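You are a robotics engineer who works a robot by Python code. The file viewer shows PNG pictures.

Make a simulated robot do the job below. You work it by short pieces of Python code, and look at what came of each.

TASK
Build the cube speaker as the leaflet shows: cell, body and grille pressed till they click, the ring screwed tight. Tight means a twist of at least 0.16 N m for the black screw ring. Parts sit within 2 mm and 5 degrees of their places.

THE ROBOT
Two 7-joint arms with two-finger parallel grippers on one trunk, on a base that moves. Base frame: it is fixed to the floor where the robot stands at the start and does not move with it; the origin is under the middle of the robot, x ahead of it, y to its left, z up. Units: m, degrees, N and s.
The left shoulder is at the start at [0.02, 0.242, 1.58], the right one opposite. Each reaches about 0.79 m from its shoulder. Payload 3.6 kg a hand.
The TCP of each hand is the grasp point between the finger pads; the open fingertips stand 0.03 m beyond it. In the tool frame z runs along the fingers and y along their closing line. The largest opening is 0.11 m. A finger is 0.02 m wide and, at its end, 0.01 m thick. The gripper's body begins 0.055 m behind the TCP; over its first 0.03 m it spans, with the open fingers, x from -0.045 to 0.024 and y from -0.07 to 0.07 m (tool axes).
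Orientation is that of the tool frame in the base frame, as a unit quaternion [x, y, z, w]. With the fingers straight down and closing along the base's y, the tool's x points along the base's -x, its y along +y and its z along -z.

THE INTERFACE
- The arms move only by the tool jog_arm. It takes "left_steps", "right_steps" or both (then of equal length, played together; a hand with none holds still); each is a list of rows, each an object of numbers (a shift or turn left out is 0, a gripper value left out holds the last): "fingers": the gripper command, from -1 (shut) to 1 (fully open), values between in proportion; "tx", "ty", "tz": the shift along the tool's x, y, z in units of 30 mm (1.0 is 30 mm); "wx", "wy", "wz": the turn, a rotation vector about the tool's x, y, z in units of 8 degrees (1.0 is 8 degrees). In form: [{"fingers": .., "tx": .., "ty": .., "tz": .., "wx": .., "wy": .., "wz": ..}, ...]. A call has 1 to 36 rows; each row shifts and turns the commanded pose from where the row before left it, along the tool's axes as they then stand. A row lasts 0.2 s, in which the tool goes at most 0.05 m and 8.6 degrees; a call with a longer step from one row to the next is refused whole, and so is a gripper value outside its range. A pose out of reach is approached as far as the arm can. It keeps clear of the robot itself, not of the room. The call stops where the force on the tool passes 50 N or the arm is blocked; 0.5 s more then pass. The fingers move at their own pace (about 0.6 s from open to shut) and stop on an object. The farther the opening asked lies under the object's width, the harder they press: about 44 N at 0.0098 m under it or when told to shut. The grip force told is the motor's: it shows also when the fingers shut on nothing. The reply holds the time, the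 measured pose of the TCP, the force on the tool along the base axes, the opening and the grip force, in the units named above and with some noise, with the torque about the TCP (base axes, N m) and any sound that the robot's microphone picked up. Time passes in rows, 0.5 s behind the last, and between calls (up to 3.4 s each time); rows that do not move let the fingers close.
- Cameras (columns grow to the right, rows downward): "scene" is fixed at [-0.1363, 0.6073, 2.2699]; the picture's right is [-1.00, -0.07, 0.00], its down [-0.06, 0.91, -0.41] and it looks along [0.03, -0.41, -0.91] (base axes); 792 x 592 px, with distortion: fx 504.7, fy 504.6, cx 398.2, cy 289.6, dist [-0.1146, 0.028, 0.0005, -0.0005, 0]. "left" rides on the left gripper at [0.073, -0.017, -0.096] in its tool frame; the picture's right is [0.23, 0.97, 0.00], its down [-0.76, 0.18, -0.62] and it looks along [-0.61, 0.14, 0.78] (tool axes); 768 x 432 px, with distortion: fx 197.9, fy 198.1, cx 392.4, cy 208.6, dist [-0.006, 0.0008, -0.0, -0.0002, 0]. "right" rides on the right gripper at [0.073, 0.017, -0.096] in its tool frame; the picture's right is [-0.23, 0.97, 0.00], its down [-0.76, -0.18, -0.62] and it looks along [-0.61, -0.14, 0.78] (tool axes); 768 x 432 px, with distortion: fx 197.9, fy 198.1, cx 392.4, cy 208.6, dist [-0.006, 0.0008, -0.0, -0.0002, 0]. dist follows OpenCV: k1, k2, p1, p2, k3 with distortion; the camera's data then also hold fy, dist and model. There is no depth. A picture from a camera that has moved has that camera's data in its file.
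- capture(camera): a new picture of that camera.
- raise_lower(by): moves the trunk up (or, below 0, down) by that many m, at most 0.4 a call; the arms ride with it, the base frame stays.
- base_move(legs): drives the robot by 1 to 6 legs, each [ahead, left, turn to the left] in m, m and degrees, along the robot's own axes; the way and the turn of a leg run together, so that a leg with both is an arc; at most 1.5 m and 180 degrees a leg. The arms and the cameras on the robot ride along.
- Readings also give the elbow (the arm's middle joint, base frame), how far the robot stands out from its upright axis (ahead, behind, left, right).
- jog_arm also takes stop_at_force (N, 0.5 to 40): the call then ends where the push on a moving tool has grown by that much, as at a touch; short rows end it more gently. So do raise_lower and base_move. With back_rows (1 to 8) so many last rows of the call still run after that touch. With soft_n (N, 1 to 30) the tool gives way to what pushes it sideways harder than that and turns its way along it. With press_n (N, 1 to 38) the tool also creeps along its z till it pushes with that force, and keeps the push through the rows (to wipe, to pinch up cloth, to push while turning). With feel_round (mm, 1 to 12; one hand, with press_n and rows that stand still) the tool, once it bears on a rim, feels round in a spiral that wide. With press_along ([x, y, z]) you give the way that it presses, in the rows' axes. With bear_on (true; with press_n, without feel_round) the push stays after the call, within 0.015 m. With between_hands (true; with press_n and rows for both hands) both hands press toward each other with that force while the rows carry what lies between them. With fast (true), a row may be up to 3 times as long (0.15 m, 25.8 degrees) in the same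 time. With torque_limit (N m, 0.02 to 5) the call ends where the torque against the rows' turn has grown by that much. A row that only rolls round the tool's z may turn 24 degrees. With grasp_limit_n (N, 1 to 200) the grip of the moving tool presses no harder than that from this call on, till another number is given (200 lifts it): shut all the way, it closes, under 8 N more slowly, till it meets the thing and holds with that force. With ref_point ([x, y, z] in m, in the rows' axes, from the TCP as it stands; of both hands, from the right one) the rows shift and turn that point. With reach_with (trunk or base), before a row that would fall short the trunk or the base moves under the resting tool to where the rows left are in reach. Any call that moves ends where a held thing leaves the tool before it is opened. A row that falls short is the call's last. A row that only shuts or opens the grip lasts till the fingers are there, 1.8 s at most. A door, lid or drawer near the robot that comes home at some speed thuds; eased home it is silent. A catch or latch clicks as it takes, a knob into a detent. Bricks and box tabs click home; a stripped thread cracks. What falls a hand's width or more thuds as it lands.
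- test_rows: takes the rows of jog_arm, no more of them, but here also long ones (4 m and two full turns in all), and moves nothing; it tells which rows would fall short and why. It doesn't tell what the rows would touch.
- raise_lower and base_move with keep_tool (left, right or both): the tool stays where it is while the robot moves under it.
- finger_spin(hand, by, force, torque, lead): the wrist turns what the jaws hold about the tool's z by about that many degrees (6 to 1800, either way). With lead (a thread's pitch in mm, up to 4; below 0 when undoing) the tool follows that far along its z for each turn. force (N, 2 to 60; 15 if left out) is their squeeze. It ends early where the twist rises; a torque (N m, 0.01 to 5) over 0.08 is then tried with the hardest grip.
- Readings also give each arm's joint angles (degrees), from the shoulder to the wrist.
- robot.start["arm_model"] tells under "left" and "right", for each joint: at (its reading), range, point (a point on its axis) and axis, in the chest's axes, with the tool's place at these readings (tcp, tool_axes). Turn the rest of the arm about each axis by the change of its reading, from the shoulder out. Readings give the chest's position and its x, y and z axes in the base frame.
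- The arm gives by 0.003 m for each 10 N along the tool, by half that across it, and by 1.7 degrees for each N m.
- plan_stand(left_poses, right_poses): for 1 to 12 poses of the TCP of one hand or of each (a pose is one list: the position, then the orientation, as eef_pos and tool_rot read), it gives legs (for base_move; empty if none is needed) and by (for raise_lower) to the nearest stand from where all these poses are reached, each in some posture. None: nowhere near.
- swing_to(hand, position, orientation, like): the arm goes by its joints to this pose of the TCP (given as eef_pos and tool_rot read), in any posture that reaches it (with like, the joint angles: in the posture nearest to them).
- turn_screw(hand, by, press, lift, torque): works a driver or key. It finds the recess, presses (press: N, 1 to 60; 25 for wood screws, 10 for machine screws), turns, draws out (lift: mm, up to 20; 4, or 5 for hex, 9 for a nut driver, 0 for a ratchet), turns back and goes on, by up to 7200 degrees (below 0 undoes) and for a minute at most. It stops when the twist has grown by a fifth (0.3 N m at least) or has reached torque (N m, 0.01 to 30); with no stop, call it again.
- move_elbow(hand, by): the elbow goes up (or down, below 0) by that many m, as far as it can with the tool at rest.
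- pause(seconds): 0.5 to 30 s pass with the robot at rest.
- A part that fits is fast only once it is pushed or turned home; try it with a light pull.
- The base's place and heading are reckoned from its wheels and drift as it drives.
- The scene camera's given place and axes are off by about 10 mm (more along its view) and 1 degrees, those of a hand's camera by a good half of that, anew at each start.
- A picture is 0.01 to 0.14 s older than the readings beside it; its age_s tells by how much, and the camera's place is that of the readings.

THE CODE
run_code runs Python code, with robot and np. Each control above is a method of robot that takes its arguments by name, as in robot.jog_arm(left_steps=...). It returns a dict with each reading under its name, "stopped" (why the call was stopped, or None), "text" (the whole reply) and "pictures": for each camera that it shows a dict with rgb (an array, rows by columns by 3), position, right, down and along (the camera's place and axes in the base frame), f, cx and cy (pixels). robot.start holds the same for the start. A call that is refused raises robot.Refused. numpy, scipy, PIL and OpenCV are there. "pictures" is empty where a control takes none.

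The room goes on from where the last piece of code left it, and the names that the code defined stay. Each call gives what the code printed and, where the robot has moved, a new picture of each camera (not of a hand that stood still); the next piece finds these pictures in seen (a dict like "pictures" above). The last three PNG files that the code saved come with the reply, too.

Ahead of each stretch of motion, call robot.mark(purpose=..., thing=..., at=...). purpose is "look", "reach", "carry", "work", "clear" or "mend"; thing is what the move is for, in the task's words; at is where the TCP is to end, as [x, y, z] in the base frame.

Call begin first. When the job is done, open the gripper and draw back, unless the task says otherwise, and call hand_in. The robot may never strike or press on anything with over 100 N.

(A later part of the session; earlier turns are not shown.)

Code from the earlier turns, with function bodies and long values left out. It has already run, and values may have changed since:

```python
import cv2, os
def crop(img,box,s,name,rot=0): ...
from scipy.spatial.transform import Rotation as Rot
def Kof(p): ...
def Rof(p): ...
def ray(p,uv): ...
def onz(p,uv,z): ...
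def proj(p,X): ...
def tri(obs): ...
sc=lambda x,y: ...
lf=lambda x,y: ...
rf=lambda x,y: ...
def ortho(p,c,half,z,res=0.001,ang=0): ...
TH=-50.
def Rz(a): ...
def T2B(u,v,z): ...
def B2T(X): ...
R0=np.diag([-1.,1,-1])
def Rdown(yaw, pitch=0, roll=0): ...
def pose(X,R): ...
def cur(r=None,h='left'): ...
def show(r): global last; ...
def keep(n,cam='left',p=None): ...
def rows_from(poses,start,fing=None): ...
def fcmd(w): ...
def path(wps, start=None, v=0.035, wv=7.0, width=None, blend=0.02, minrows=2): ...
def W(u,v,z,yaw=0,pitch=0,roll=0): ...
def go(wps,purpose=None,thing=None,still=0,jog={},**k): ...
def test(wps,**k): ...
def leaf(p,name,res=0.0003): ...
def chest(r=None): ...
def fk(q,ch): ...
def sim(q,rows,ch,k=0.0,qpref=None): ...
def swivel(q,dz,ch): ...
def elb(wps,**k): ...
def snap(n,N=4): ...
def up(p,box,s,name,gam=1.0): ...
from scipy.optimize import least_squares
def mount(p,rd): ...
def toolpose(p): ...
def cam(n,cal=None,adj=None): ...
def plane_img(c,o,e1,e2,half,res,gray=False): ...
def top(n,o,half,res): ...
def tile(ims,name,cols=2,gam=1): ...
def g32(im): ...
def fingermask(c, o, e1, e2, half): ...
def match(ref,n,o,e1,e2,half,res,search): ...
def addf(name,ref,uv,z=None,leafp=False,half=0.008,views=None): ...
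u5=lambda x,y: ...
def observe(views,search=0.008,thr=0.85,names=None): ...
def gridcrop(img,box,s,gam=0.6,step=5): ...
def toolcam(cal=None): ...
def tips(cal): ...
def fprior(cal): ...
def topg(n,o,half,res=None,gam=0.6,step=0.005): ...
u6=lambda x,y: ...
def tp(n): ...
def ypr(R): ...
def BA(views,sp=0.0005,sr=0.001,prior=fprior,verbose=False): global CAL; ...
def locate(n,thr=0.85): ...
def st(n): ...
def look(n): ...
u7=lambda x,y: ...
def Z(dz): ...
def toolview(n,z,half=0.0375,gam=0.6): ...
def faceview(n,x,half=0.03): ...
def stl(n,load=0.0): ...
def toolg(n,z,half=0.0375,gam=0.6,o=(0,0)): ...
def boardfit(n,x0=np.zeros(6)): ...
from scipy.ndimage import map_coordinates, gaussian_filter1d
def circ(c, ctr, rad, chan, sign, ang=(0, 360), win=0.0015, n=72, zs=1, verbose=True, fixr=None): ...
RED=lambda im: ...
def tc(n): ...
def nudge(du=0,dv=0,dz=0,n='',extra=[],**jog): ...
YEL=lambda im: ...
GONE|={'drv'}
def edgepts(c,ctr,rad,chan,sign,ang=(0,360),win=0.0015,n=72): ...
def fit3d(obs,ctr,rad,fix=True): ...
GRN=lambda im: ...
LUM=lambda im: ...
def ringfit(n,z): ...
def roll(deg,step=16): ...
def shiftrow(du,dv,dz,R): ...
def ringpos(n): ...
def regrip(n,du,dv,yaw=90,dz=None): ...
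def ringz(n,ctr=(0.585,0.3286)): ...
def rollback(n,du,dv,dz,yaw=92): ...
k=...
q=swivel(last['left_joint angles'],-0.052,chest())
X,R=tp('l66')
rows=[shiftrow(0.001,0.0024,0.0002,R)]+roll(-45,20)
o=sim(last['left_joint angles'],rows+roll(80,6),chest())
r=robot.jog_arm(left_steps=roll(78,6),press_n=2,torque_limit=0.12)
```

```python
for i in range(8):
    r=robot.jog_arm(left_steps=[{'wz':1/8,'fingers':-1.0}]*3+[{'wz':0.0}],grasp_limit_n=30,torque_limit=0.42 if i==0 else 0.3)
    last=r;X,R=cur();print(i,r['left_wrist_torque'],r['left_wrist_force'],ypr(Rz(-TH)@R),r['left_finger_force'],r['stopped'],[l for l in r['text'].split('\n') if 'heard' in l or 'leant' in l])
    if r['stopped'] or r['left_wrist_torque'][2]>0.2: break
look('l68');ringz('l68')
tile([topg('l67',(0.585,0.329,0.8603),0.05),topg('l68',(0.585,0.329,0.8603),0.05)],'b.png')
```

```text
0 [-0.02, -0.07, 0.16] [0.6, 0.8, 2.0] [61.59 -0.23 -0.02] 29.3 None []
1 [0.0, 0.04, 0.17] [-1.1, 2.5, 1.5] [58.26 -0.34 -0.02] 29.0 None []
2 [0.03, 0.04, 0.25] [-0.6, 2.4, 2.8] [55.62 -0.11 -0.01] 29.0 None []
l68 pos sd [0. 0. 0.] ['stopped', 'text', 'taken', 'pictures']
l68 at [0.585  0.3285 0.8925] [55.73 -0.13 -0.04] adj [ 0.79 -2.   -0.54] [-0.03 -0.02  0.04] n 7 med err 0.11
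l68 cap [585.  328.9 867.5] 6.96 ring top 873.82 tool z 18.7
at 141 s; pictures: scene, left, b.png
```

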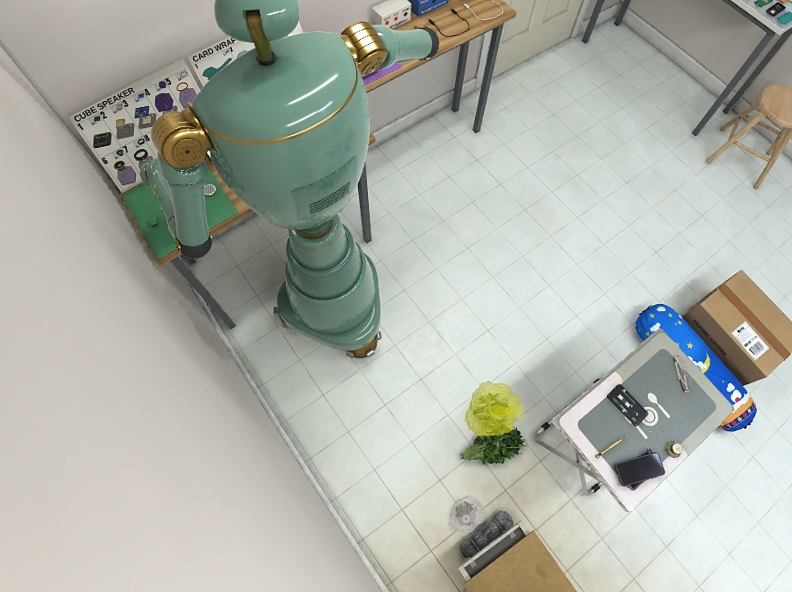

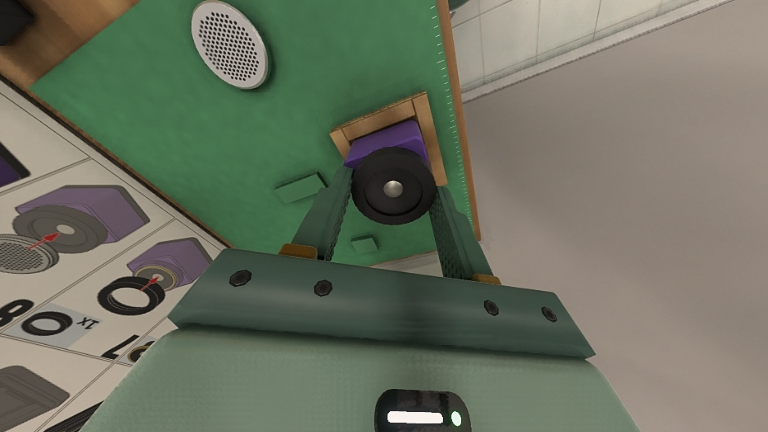

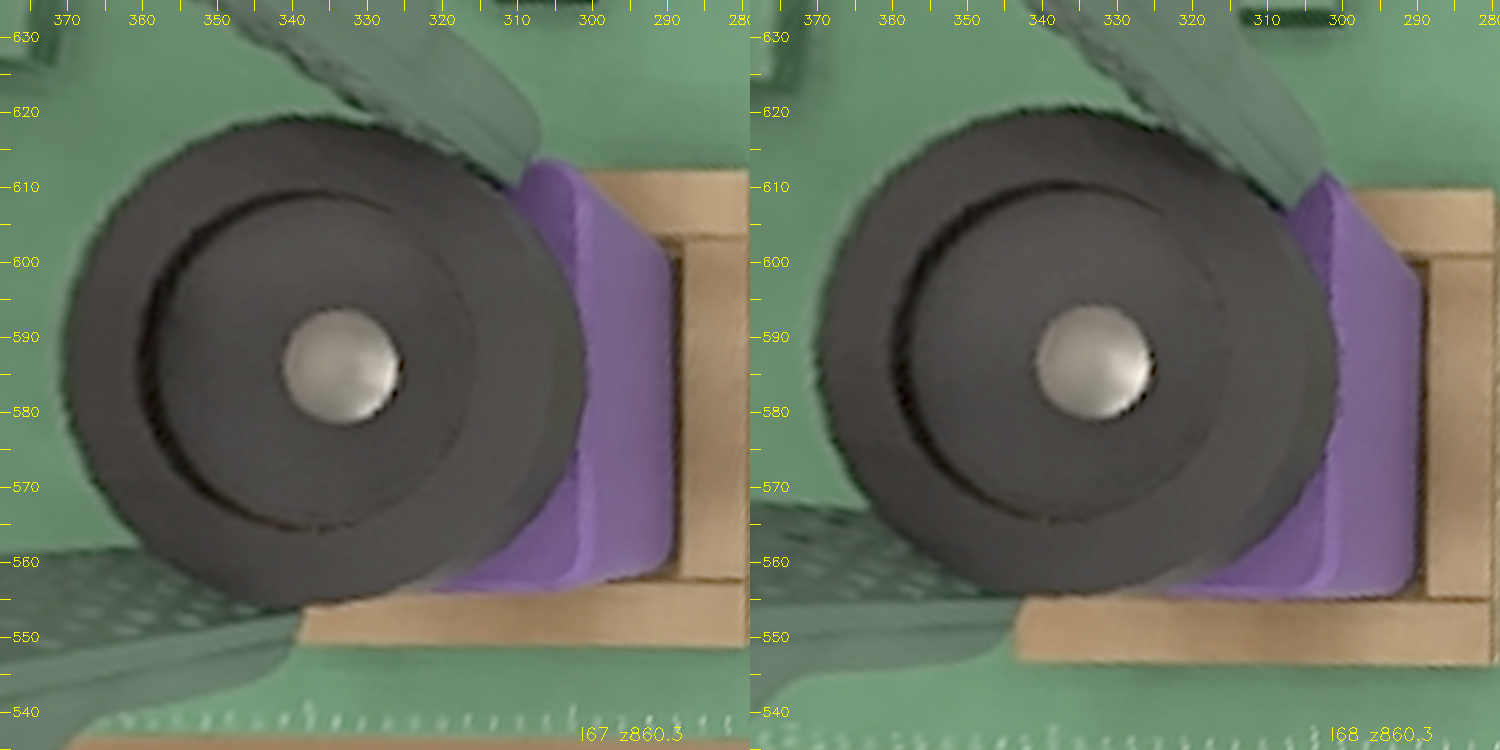

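```python
for i in range(3):
    r=robot.pause(seconds=0.5);last=r;print(r['left_wrist_torque'],r.get('left_mean force'))
```

```text
[0.03, 0.06, 0.23] [-0.94, 3.7, 4.07]
[0.03, 0.06, 0.24] [-0.91, 3.46, 4.04]
[0.02, 0.05, 0.21] [-0.97, 3.35, 3.83]
at 143 s; pictures: scene
```

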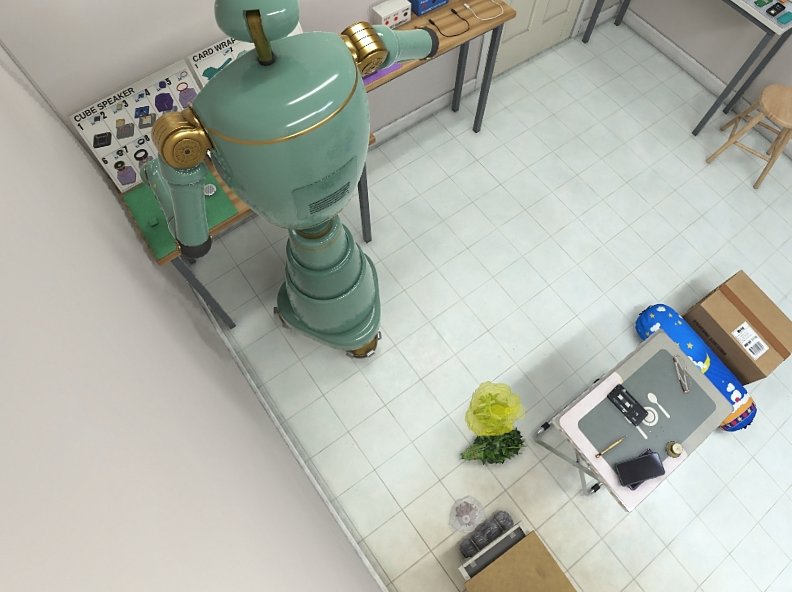

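```python
robot.mark(purpose='clear',thing='black screw ring',at=list(map(float,T2B(0.585,0.3285,0.915))))
r=robot.jog_arm(left_steps=[{'fingers':fcmd(0.069),'tz':-0.0012/0.03}],grasp_limit_n=200);show(r)
look('l69');ringz('l69');X,R=tp('l69')
w=[W(X[0],X[1],0.917,55),W(0.64,0.243,0.917,12),W(0.6618,0.2139,0.89,1),W(0.6618,0.2139,0.853,0)]
if elb(w,start=st('l69'))<0.42:
    rows=path(w,start=st('l69'),v=0.03,blend=0.011)
    for d in rows[4:]: d['fingers']=fcmd(0.062)
    robot.mark(purpose='reach',thing='grille',at=list(map(float,T2B(0.6618,0.2139,0.8361))))
    r=robot.jog_arm(left_steps=rows+[{'tx':0.0}]);show(r)
    look('l70')
    tile([topg('l69',(0.585,0.329,0.8738),0.0375),topg('l70',(0.66,0.214,0.8133),0.0375,gam=0.8)],'b.png')
```

```text
time: 143.9 | left_wrist_force: [-0.3, -0.1, -0.4] | left_wrist_torque: [0.04, 0.0, 0.0] | left_gripper_width: 0.0691 | left_finger_force: 0.0 | left_joint angles: [-12.4, 18.6, 1.6, 105.8, 54.8, -111.9, 96.3] | left joints allow a turn about the tool's z of: [290.0, -80.0] | stops so far: 1
  TCP(uvz) [0.5863 0.3293 0.8942] ypr [55.16 -0.01  0.11] elbow [0.295 0.341 1.102] chest [0.313 0.001 1.396] base [0.1958, -0.2356, -50.9]
l69 pos sd [0. 0. 0.] ['stopped', 'text', 'taken', 'pictures']
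l69 at [0.5861 0.3282 0.8928] [55.26 -0.04  0.07] adj [ 0.43 -1.07  0.21] [-0.01 -0.01  0.03] n 5 med err 0.21
l69 cap [584.8 328.9 867.5] 6.94 ring top 873.71 tool z 19.1
elbow max v 0.345 q [   8.   18.  -26.   86.   50. -101.   56.]
time: 146.7 | left_wrist_force: [-0.5, -0.1, 0.2] | left_wrist_torque: [0.0, 0.01, 0.02] | left_gripper_width: 0.0622 | left_finger_force: 0.1 | left_joint angles: [7.8, 17.6, -25.7, 85.9, 50.2, -101.8, 55.8] | left joints allow a turn about the tool's z of: [250.0, -100.0] | stops so far: 1
  TCP(uvz) [0.6614 0.2156 0.854 ] ypr [-0.05 -0.1   0.05] elbow [0.399 0.324 1.102] chest [0.313 0.001 1.396] base [0.1958, -0.2356, -50.9]
l70 pos sd [0. 0. 0.] ['stopped', 'text', 'taken', 'pictures']
l70 at [0.6611 0.2149 0.8539] [-0.2  -0.    0.13] adj [ 0.62 -1.07  0.7 ] [-0.01 -0.01 -0.08] n 5 med err 0.17
at 147 s; pictures: scene, left, b.png
```

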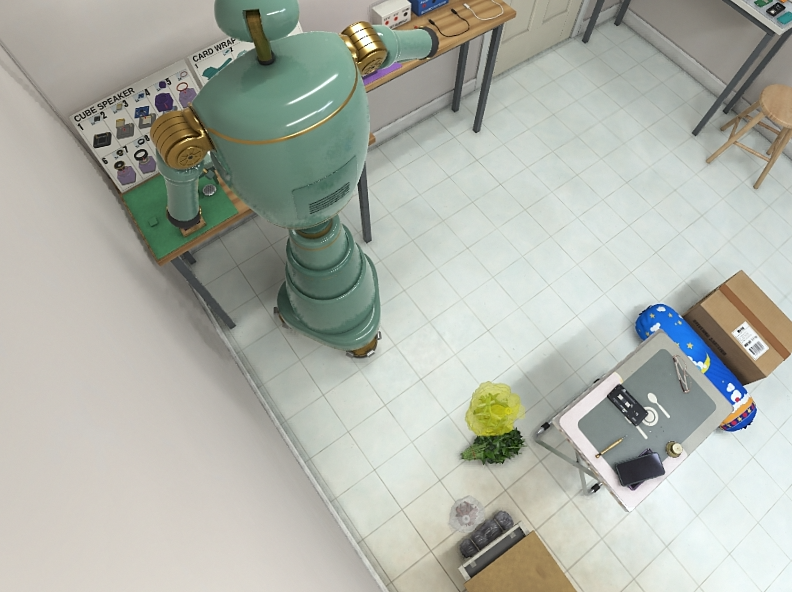

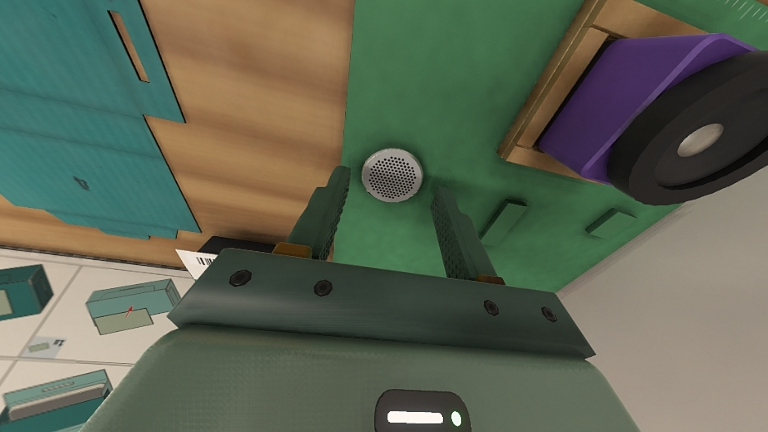

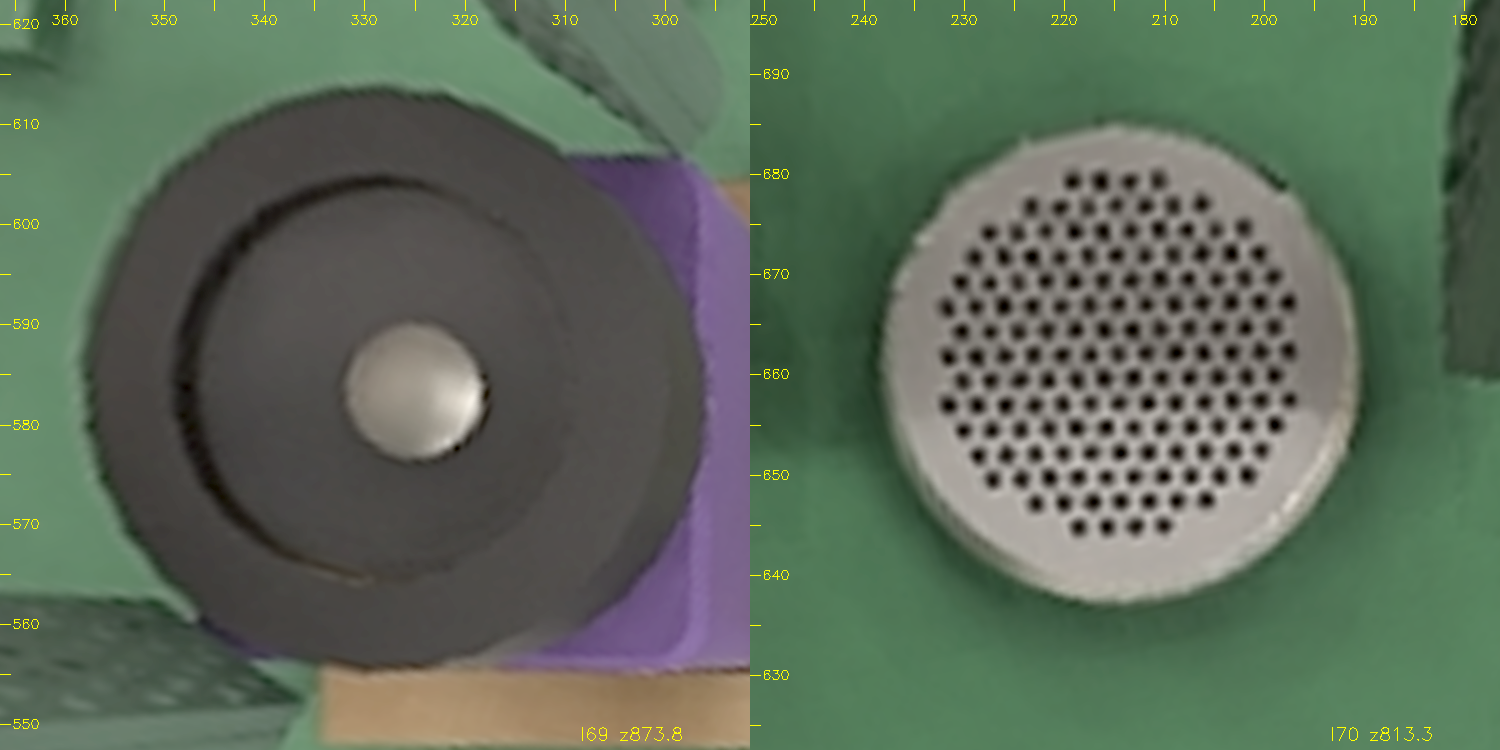

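```python
r=go([W(0.6621,0.2145,0.8362,0)],start=st('l70'),v=0.009,still=1)
look('l71')
GC=np.array([0.6621,0.21455,0.8133])
def grillefit(c,R,t0,rot0=np.zeros(3)):
    # pose of the grille's top (R: its axes in c's frame, t0: first guess of the centre)
    ca=cam('l70');a=np.arange(-0.0205,0.0206,0.0004);A,B=np.meshgrid(a,a);Pl=np.c_[A.ravel(),B.ravel(),0*A.ravel()];Pl=Pl[np.linalg.norm(Pl,axis=1)<0.0205]
    def G(im,s):
        g=im[...,0].astype(np.float32);return cv2.GaussianBlur(g,(0,0),s)-cv2.GaussianBlur(g,(0,0),3*s)
    def mk(s):
        ia=map_coordinates(G(ca['rgb'],s*0.85),proj(ca,Pl+GC)[:,::-1].T,order=3);ia=(ia-ia.mean())/ia.std();gb=G(c['rgb'],s)
        def f(x):
            ib=map_coordinates(gb,proj(c,Pl@(Rot.from_rotvec(x[3:]).as_matrix()@R).T+x[:3])[:,::-1].T,order=3);return (ib-ib.mean())/ib.std()-ia
        return f
    x=least_squares(lambda t:mk3(np.r_[t,rot0]),t0,x_scale=1e-3).x if False else None
    f3=mk(2.5);x=np.r_[least_squares(lambda t:f3(np.r_[t,rot0]),t0,x_scale=1e-3).x,rot0]
    f=mk(0.7);best=min([x+np.array([a,b,0,0,0,0]) for a in np.arange(-12,13,4)*1e-4 for b in np.arange(-12,13,4)*1e-4],key=lambda x:f(x).std())
    s=least_squares(f,best,x_scale=[1e-3]*3+[0.03]*3)
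    print('grille',(s.x[:3]*1000).round(2),'rot',np.degrees(s.x[3:]).round(2),'rms',s.fun.std().round(2));return s.x
x=grillefit(tc('l71'),R0,np.array([0,0,0.023]))
```

```text
time: 147.7 | left_wrist_force: [-0.3, 0.4, -0.3] | left_wrist_torque: [-0.03, -0.02, 0.02] | left_gripper_width: 0.0622 | left_finger_force: 0.0 | left_joint angles: [8.6, 17.0, -26.9, 81.4, 47.9, -97.0, 53.4] | left joints allow a turn about the tool's z of: [250.0, -110.0] | stops so far: 1
  TCP(uvz) [0.6627 0.2126 0.836 ] ypr [-0.05  0.    0.  ] elbow [0.402 0.319 1.102] chest [0.313 0.001 1.396] base [0.1958, -0.2356, -50.9]
l71 pos sd [0. 0. 0.] ['stopped', 'text', 'taken', 'pictures']
l71 at [0.6613 0.2141 0.8359] [-0.09  0.1   0.07] adj [ 0.41 -0.72 -0.22] [-0.04 -0.02 -0.08] n 5 med err 0.26
grille [-0.76  0.52 22.53] rot [ 0.18  0.05 -0.12] rms 0.33
at 148 s; pictures: scene, left
```

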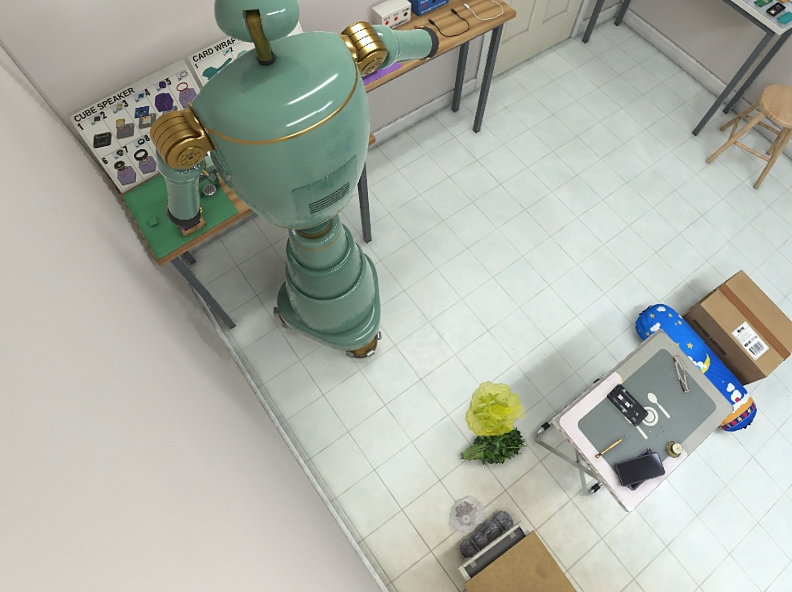

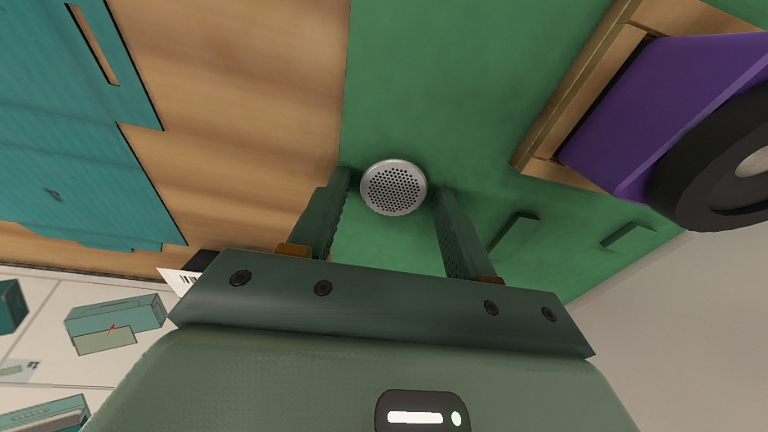

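```python
r=robot.jog_arm(left_steps=[{'fingers':-1.0}],grasp_limit_n=22);show(r)
GONE|={'grille','grille2'}
snap('l72');x=grillefit(tc('l72'),R0,np.array([-0.0007,0.0003,0.0225]))
X,R=tp('l71')
w=[W(X[0],X[1],0.921,0),W(0.5846+x[0],0.3288-x[1],0.921,0),W(0.5846+x[0],0.3288-x[1],0.909,0)]
if elb(w,start=st('l71'))<0.425 and 0.046<r['left_gripper_width']<0.05:
    r=go(w,'carry','grille',start=st('l71'),v=0.026,blend=0.01,still=1);print(r['stands out'])
    look('l73');X,R=tp('l73');x=grillefit(tc('l73'),R0,x[:3]);print(R@x[:3]+X)
    tile([toolg('l73',0.0225),topg('l73',(0.585,0.329,0.8738),0.0375,gam=0.5)],'b.png')
```

```text
time: 148.9 | left_wrist_force: [0.3, 0.1, -0.7] | left_mean force: [0.32, -0.1, 0.02] | left_wrist_torque: [0.0, 0.01, 0.05] | left_gripper_width: 0.0468 | left_finger_force: 20.1 | left_joint angles: [8.6, 17.0, -26.8, 81.4, 48.0, -97.1, 53.5] | left joints allow a turn about the tool's z of: [250.0, -110.0] | stops so far: 1
  TCP(uvz) [0.6629 0.2128 0.8362] ypr [-0.05  0.05  0.1 ] elbow [0.402 0.319 1.102] chest [0.313 0.001 1.396] base [0.1958, -0.2356, -50.9]
l72 pos sd [0. 0. 0.] ['stopped', 'text', 'taken', 'pictures']
grille [-0.7   0.29 22.57] rot [ 0.2   0.08 -0.14] rms 0.34
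elbow max v 0.407 q [ -12.   33.   -9.  109.   63. -108.   53.]
time: 151.7 | left_wrist_force: [-0.6, -0.3, -0.1] | left_wrist_torque: [0.03, 0.02, -0.01] | left_gripper_width: 0.0468 | left_finger_force: 20.5 | left_joint angles: [-11.5, 32.7, -9.3, 108.7, 63.1, -107.6, 52.9] | left joints allow a turn about the tool's z of: [240.0, -140.0] | stops so far: 1
  TCP(uvz) [0.5857 0.3284 0.9085] ypr [-0.05  0.05  0.1 ] elbow [0.31  0.405 1.128] chest [0.313 0.001 1.396] base [0.1958, -0.2356, -50.9]
[0.339, 0.326, 0.478, 0.574]
l73 pos sd [0. 0. 0.] ['stopped', 'text', 'taken', 'pictures']
l73 at [0.5855 0.3294 0.908 ] [-0.06  0.14  0.07] adj [ 0.43  1.11 -0.63] [-0.01 -0.01 -0.01] n 8 med err 0.14
grille [-0.7   0.29 22.59] rot [ 0.17  0.06 -0.16] rms 0.34
[0.5861 0.3297 0.8854]
at 152 s; pictures: scene, left, b.png
```

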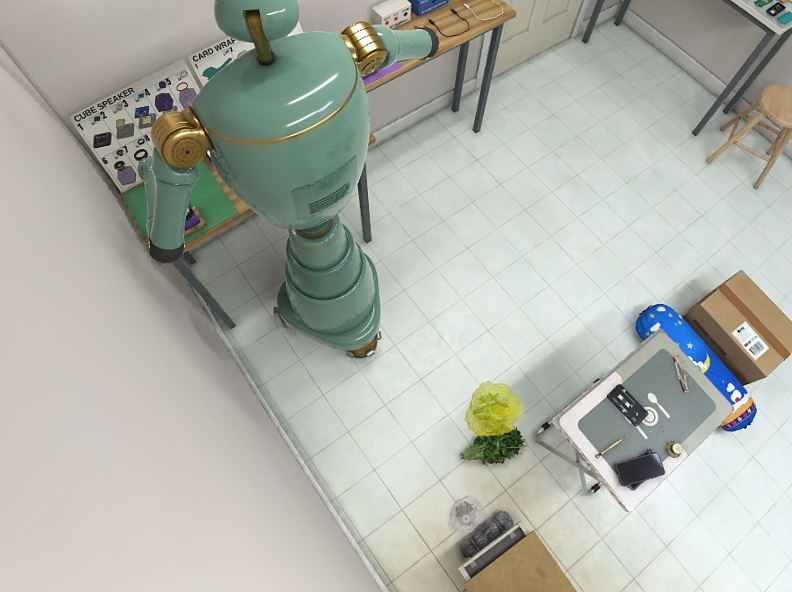

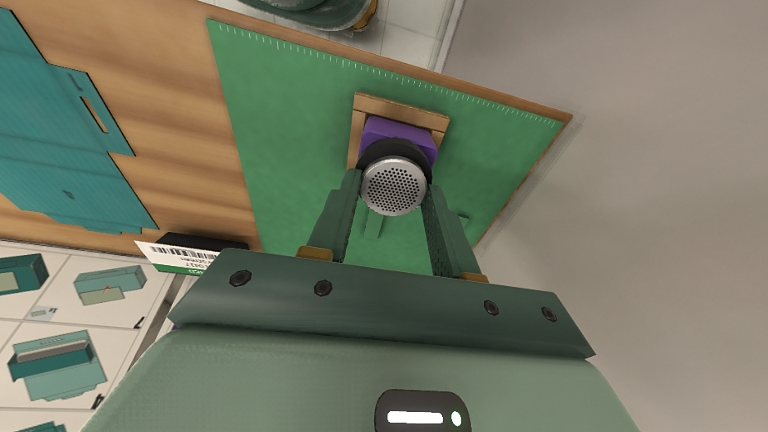

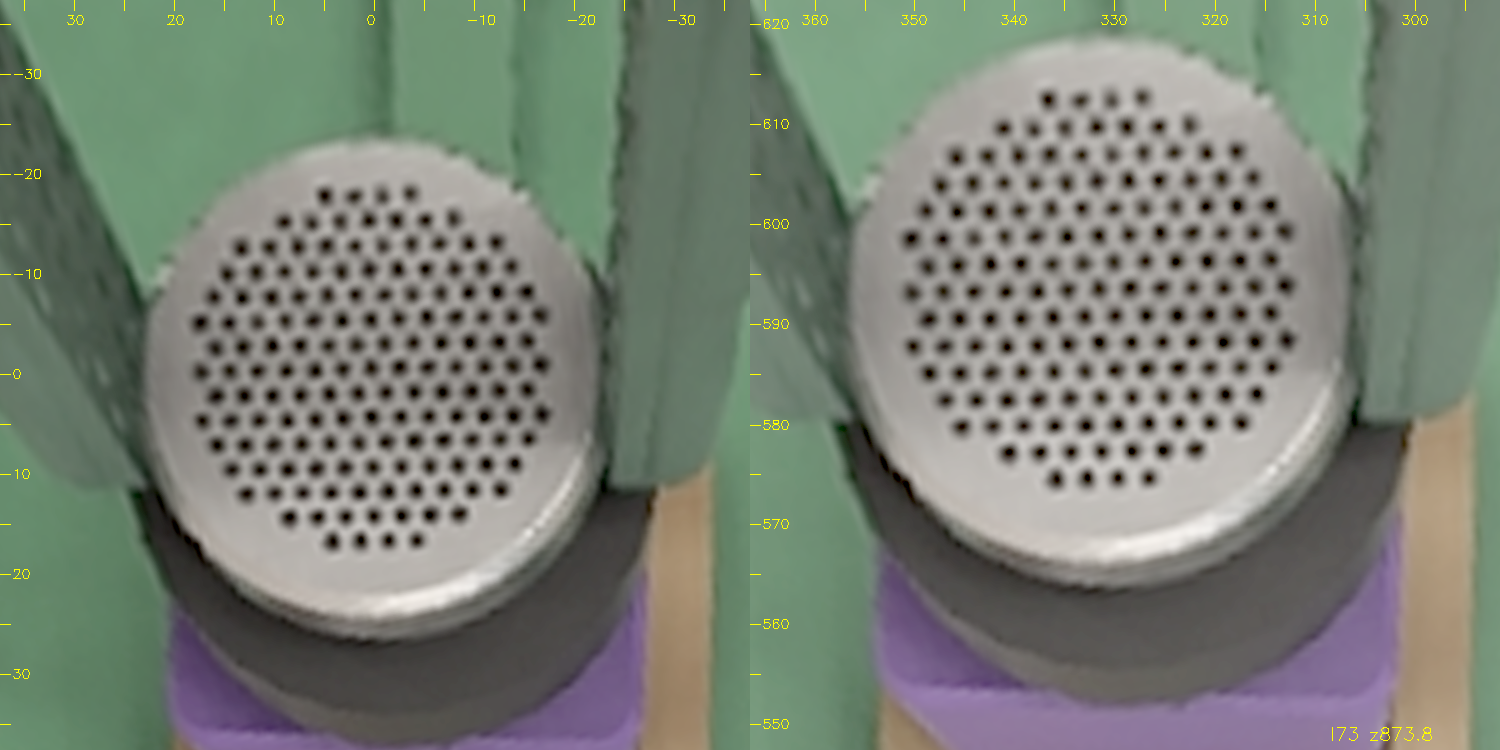

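```python
r=go([W(0.5842,0.3286,0.9065,0),W(0.5842,0.3286,0.8985,0)],'carry','grille',start=st('l73'),v=0.0014,blend=0.0006,jog=dict(stop_at_force=4))
look('l74');X,R=tp('l74');x=grillefit(tc('l74'),R0,x[:3]);print(R@x[:3]+X)
tile([toolg('l74',0.0225),topg('l74',(0.585,0.329,0.8738),0.0375,gam=0.5)],'b.png')
```

```text
time: 153.6 | left_wrist_force: [-0.3, -0.7, 0.7] | left_wrist_torque: [0.0, 0.0, 0.0] | left_gripper_width: 0.0468 | left_finger_force: 21.2 | left_joint angles: [-12.2, 32.5, -9.3, 108.5, 62.1, -105.8, 52.0] | left joints allow a turn about the tool's z of: [240.0, -130.0] | stops so far: 1 | stopped in row 7 (left hand): the force on the tool changed by as much as was asked; the commanded pose now lies on the row's line, as far along as the tool got
  TCP(uvz) [0.5834 0.3282 0.9038] ypr [-0.05 -0.3  -0.11] elbow [0.307 0.405 1.132] chest [0.313 0.001 1.396] base [0.1958, -0.2356, -50.9]
l74 pos sd [0. 0. 0.] ['stopped', 'text', 'taken', 'pictures']
l74 at [0.5829 0.3274 0.9039] [-0.07 -0.2  -0.07] adj [-1.19  0.21 -0.56] [-0.01  0.   -0.03] n 8 med err 0.14
grille [-0.91  0.3  22.64] rot [ 0.23  2.03 -0.27] rms 0.38
[0.5838 0.3276 0.8812]
at 154 s; pictures: scene, left, b.png
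```

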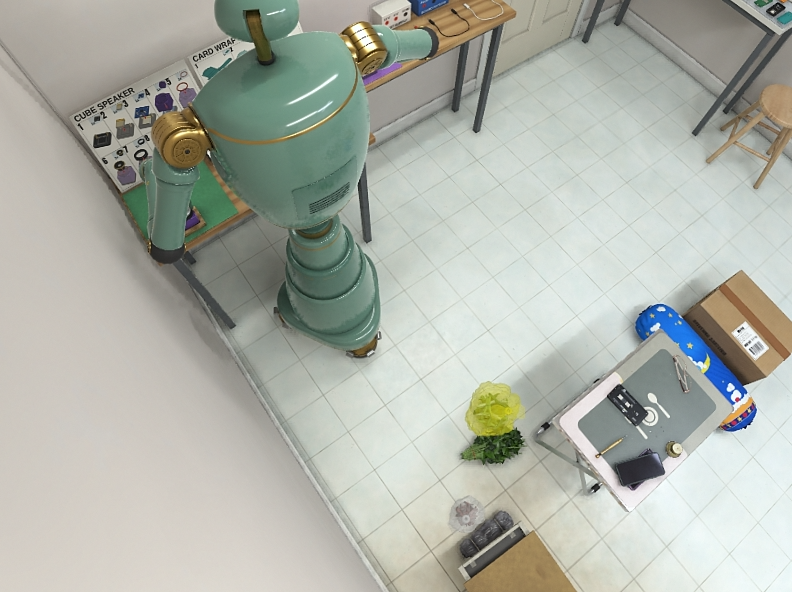

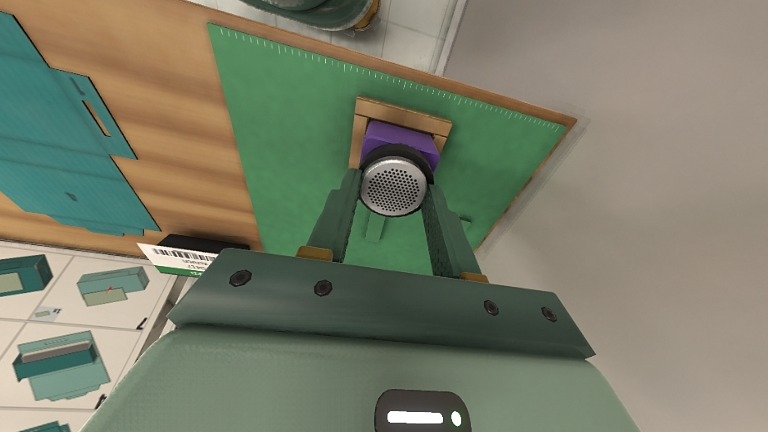

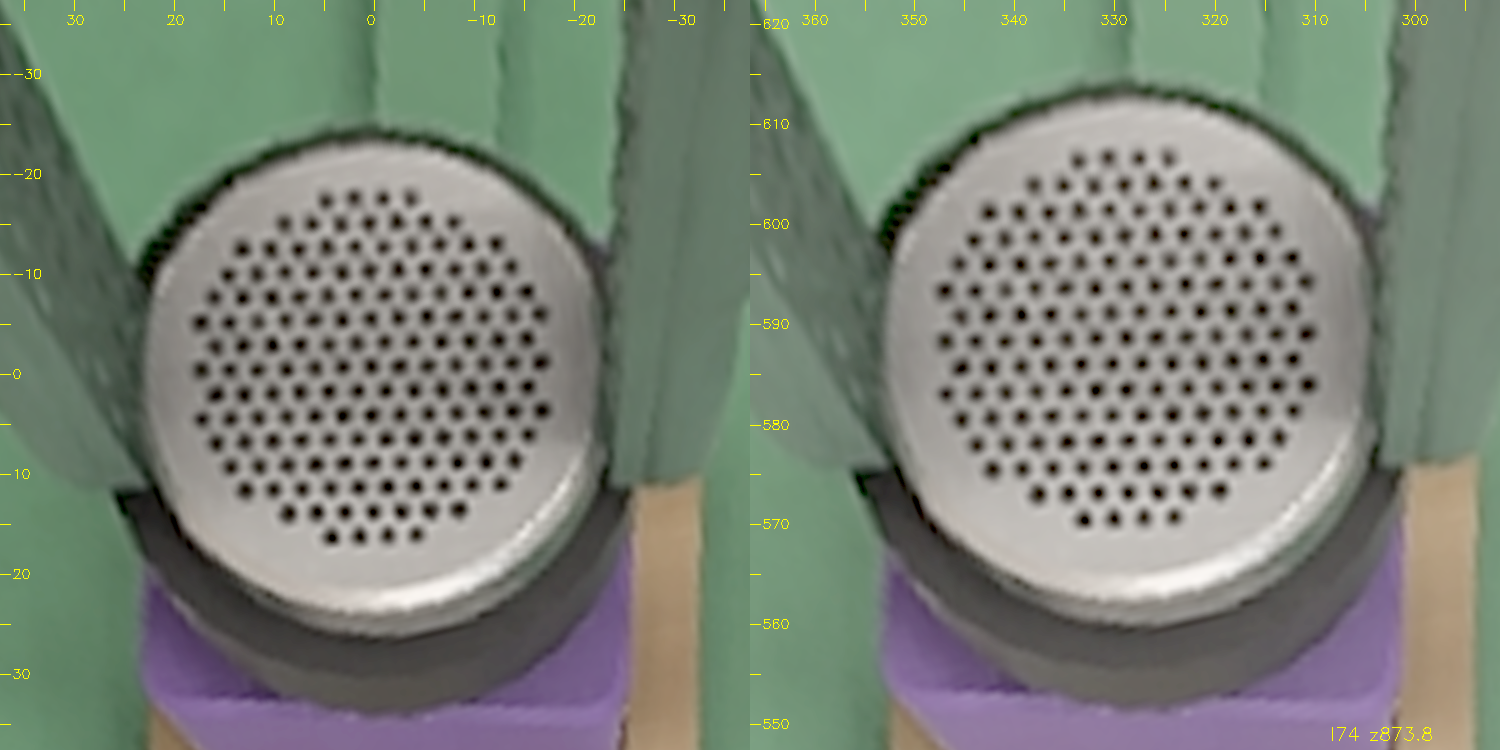

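```python
robot.mark(purpose='work',thing='grille',at=list(map(float,T2B(0.5838,0.3285,0.9025))))
r=nudge(0.0008,0.0011,0.0003,extra=[{'tx':0.0}]*2)
look('l75');X,R=tp('l75');x=grillefit(tc('l75'),R0,x[:3],x[3:]);print(R@x[:3]+X)
tile([topg('l74',(0.585,0.329,0.8738),0.0375,gam=0.5),topg('l75',(0.585,0.329,0.8738),0.0375,gam=0.5)],'b.png')
```

```text
time: 154.3 | left_wrist_force: [-0.2, 0.5, 1.2] | left_mean force: [0.16, -0.01, 0.92] | left_wrist_torque: [-0.02, 0.05, 0.06] | left_gripper_width: 0.0468 | left_finger_force: 20.3 | left_joint angles: [-12.1, 32.6, -9.3, 108.4, 62.1, -105.8, 51.9] | left joints allow a turn about the tool's z of: [240.0, -130.0] | stops so far: 1
  TCP(uvz) [0.5835 0.3286 0.9035] ypr [-0.05 -0.3  -0.11] elbow [0.307 0.405 1.132] chest [0.313 0.001 1.396] base [0.1958, -0.2356, -50.9]
l75 pos sd [0. 0. 0.] ['stopped', 'text', 'taken', 'pictures']
l75 at [0.5836 0.3282 0.9035] [-0.04 -0.3   0.01] adj [ 0.91  1.06 -0.05] [-0.01 -0.01 -0.06] n 8 med err 0.13
grille [-0.9   0.3  22.63] rot [ 0.23  2.01 -0.27] rms 0.37
[0.5846 0.3285 0.8809]
at 154 s; pictures: scene, b.png
```

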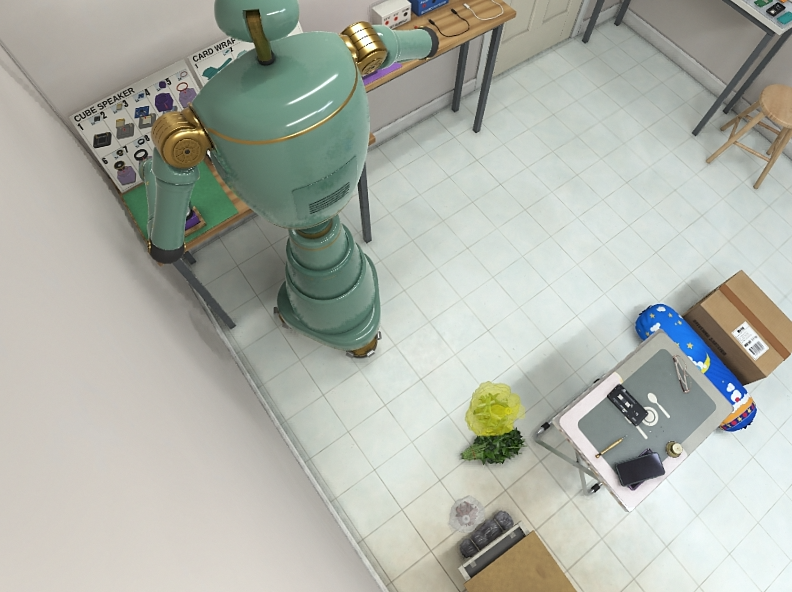

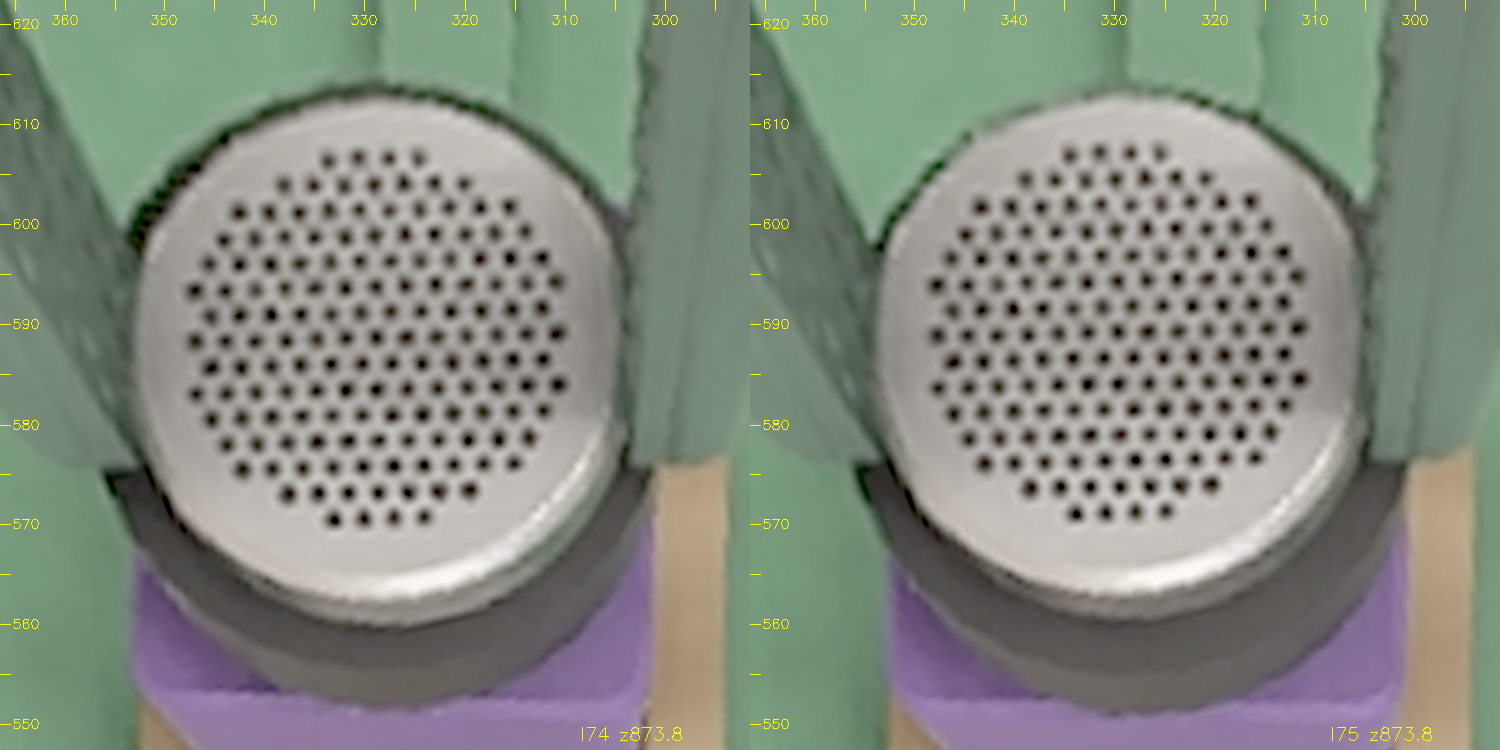

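```python
print(tp('l75'))
print(last['text'])
```

```text
(array([0.5836, 0.3282, 0.9035]), array([[-1.    ,  0.0007,  0.0052],
       [ 0.0007,  1.    ,  0.0002],
       [-0.0052,  0.0002, -1.    ]]))
time: 154.3
left_eef_pos: [0.6268, -0.2358, 0.9035]
left_tool_rot: [0.423, 0.906, -0.002, 0.002]
left_wrist_force: [-0.2, 0.5, 1.2]
left_mean force: [0.16, -0.01, 0.92]
left_wrist_torque: [-0.02, 0.05, 0.06]
left_gripper_width: 0.0468
left_finger_force: 20.3
left_joint angles: [-12.1, 32.6, -9.3, 108.4, 62.1, -105.8, 51.9]
left_elbow: [0.5081, 0.0251, 1.1316]
right_eef_pos: [0.144, -0.641, 0.9438]
right_tool_rot: [0.431, 0.902, 0.0, 0.0]
right_wrist_force: [0.5, -0.6, 0.0]
right_mean force: [-0.41, -0.37, -0.22]
right_wrist_torque: [-0.02, 0.01, 0.02]
right_gripper_width: 0.11
right_finger_force: 0.1
right_joint angles: [22.9, 60.5, -62.1, 115.5, 72.6, -86.7, 78.6]
right_elbow: [-0.1265, -0.6312, 1.236]
left joints allow a turn about the tool's z of: [240.0, -130.0]
trunk travel left (down, up): [-0.51, 0.253]
robot x, y, heading: [0.1958, -0.2356, -50.9]
stands out: [0.339, 0.326, 0.478, 0.574]
chest position: [0.2018, -0.2394, 1.3961]
chest axes: [[0.6285, -0.7774, -0.025], [0.7776, 0.6287, 0.0001], [0.0156, -0.0195, 0.9997]]
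stops so far: 1
at 154 s; pictures: none, as the robot has not moved
```

```python
from PIL import Image
p=robot.capture(camera='left')['pictures']['left']
Image.fromarray(p['rgb']).resize((1536,864),Image.LANCZOS).save('now_left.png')
p=robot.capture(camera='scene')['pictures']['scene']
Image.fromarray(p['rgb']).resize((1584,1184),Image.LANCZOS).save('now_scene.png')
import os;print([f for f in os.listdir('.') if f.endswith('png')])
```

```text
['l1.png', 'now_scene.png', 'a.png', 'l3.png', 'c.png', 'now_left.png', 'b.png']
at 154 s; pictures: now_left.png, now_scene.png
```

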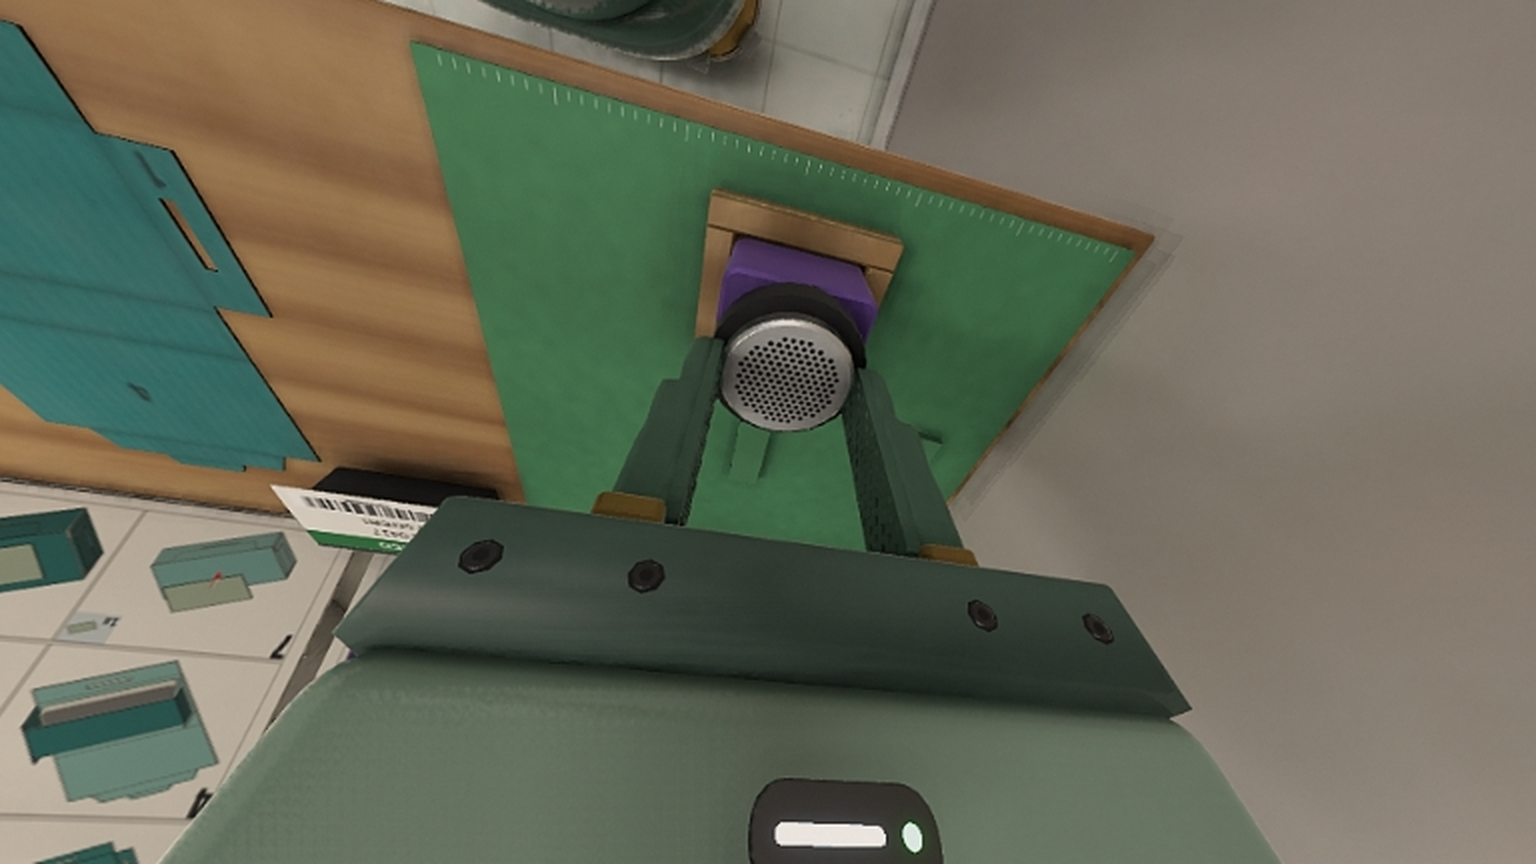

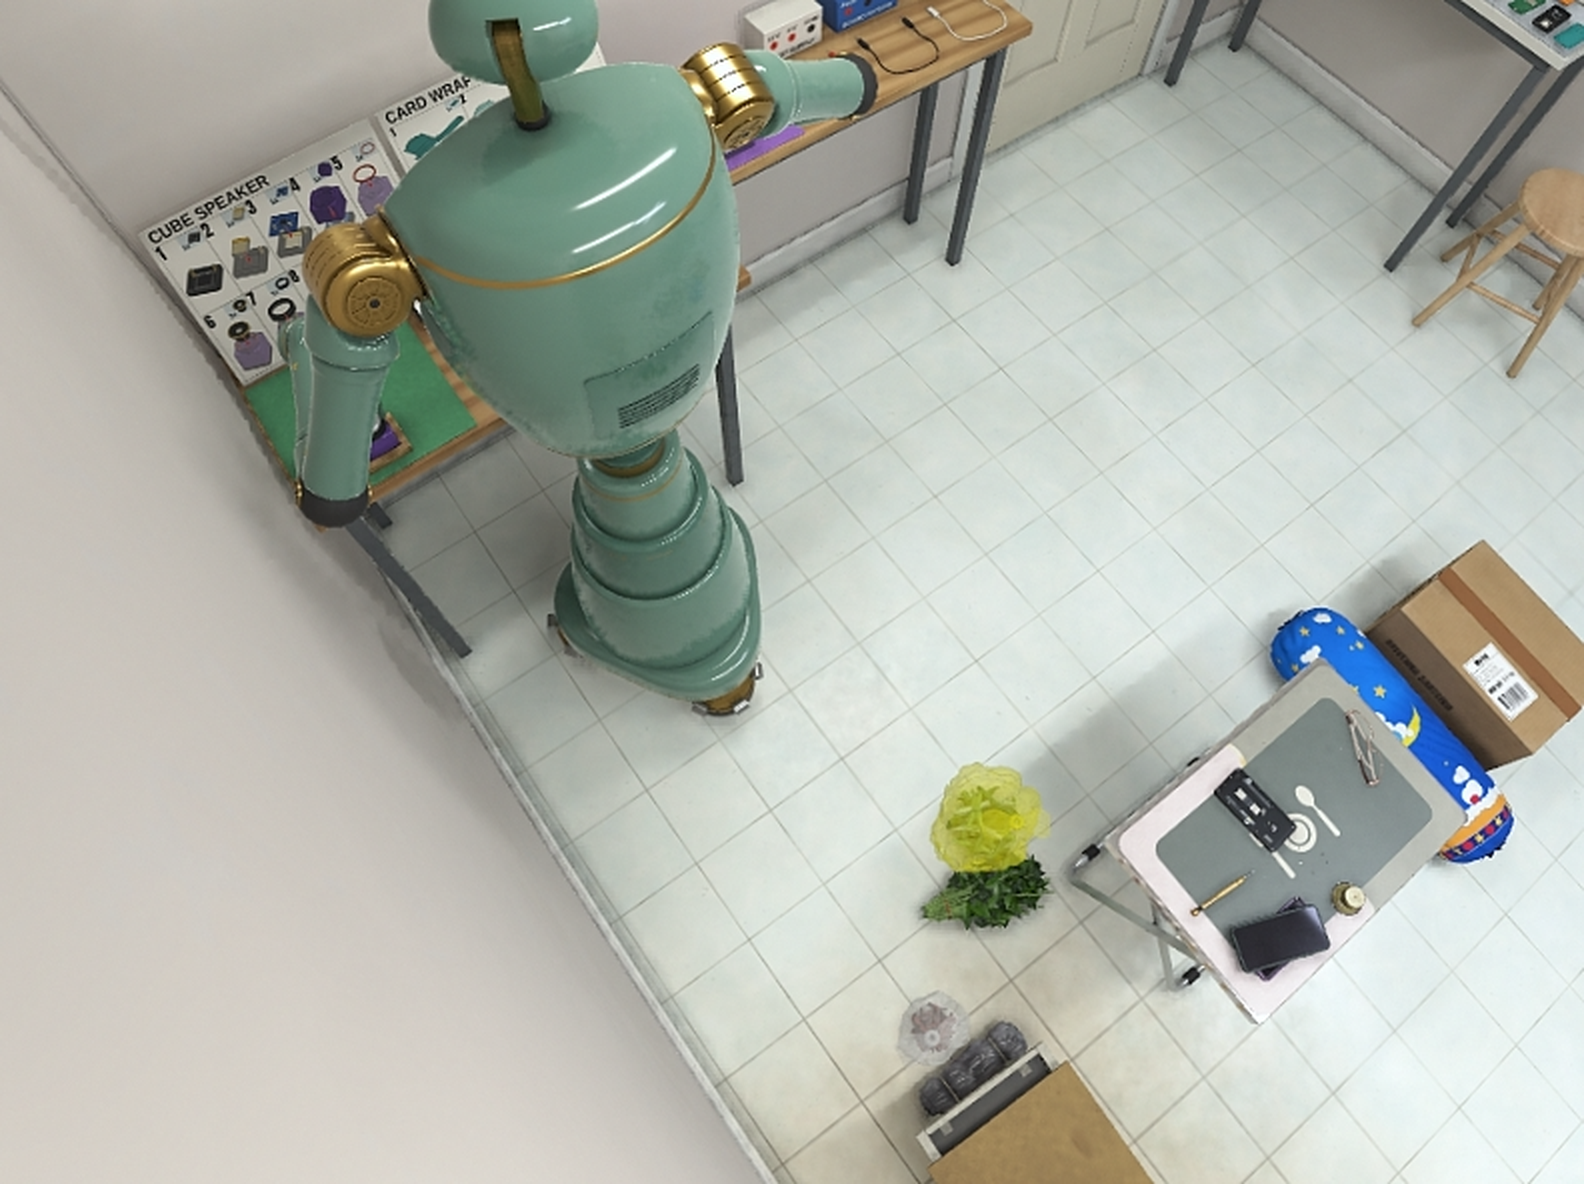

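```python
robot.mark(purpose='work',thing='grille',at=list(map(float,T2B(0.5836,0.3282,0.902))))
r=robot.jog_arm(left_steps=[{'tx':0.0}]*8,press_n=16);show(r)
look('l76');print(tp('l76')[0])
x=grillefit(cam('l76'),np.eye(3),np.array([0.5846,0.3287,0.880]))
```

```text
time: 156.1 | left_wrist_force: [-1.4, 1.2, 15.6] | left_mean force: [-0.6, 0.75, 13.9] | left_wrist_torque: [0.04, 0.02, -0.01] | left_gripper_width: 0.0468 | left_finger_force: 20.6 | left_joint angles: [-12.0, 32.5, -9.3, 107.9, 61.7, -105.1, 51.4] | left joints allow a turn about the tool's z of: [240.0, -130.0] | heard: snap | stops so far: 1
  TCP(uvz) [0.5859 0.3284 0.9014] ypr [ 0.05 -0.51 -0.01] elbow [0.307 0.405 1.132] chest [ 0.313 -0.001  1.396] base [0.1958, -0.2356, -50.9]
l76 pos sd [0. 0. 0.] ['stopped', 'text', 'taken', 'pictures']
l76 at [0.584  0.3283 0.9021] [-0.08 -0.5  -0.01] adj [0.15 0.14 0.07] [ 0.01 -0.   -0.04] n 8 med err 0.1
[0.584  0.3283 0.9021]
grille [584.9  328.61 879.6 ] rot [-0.03  0.21  0.16] rms 0.35
at 156 s; pictures: scene
```

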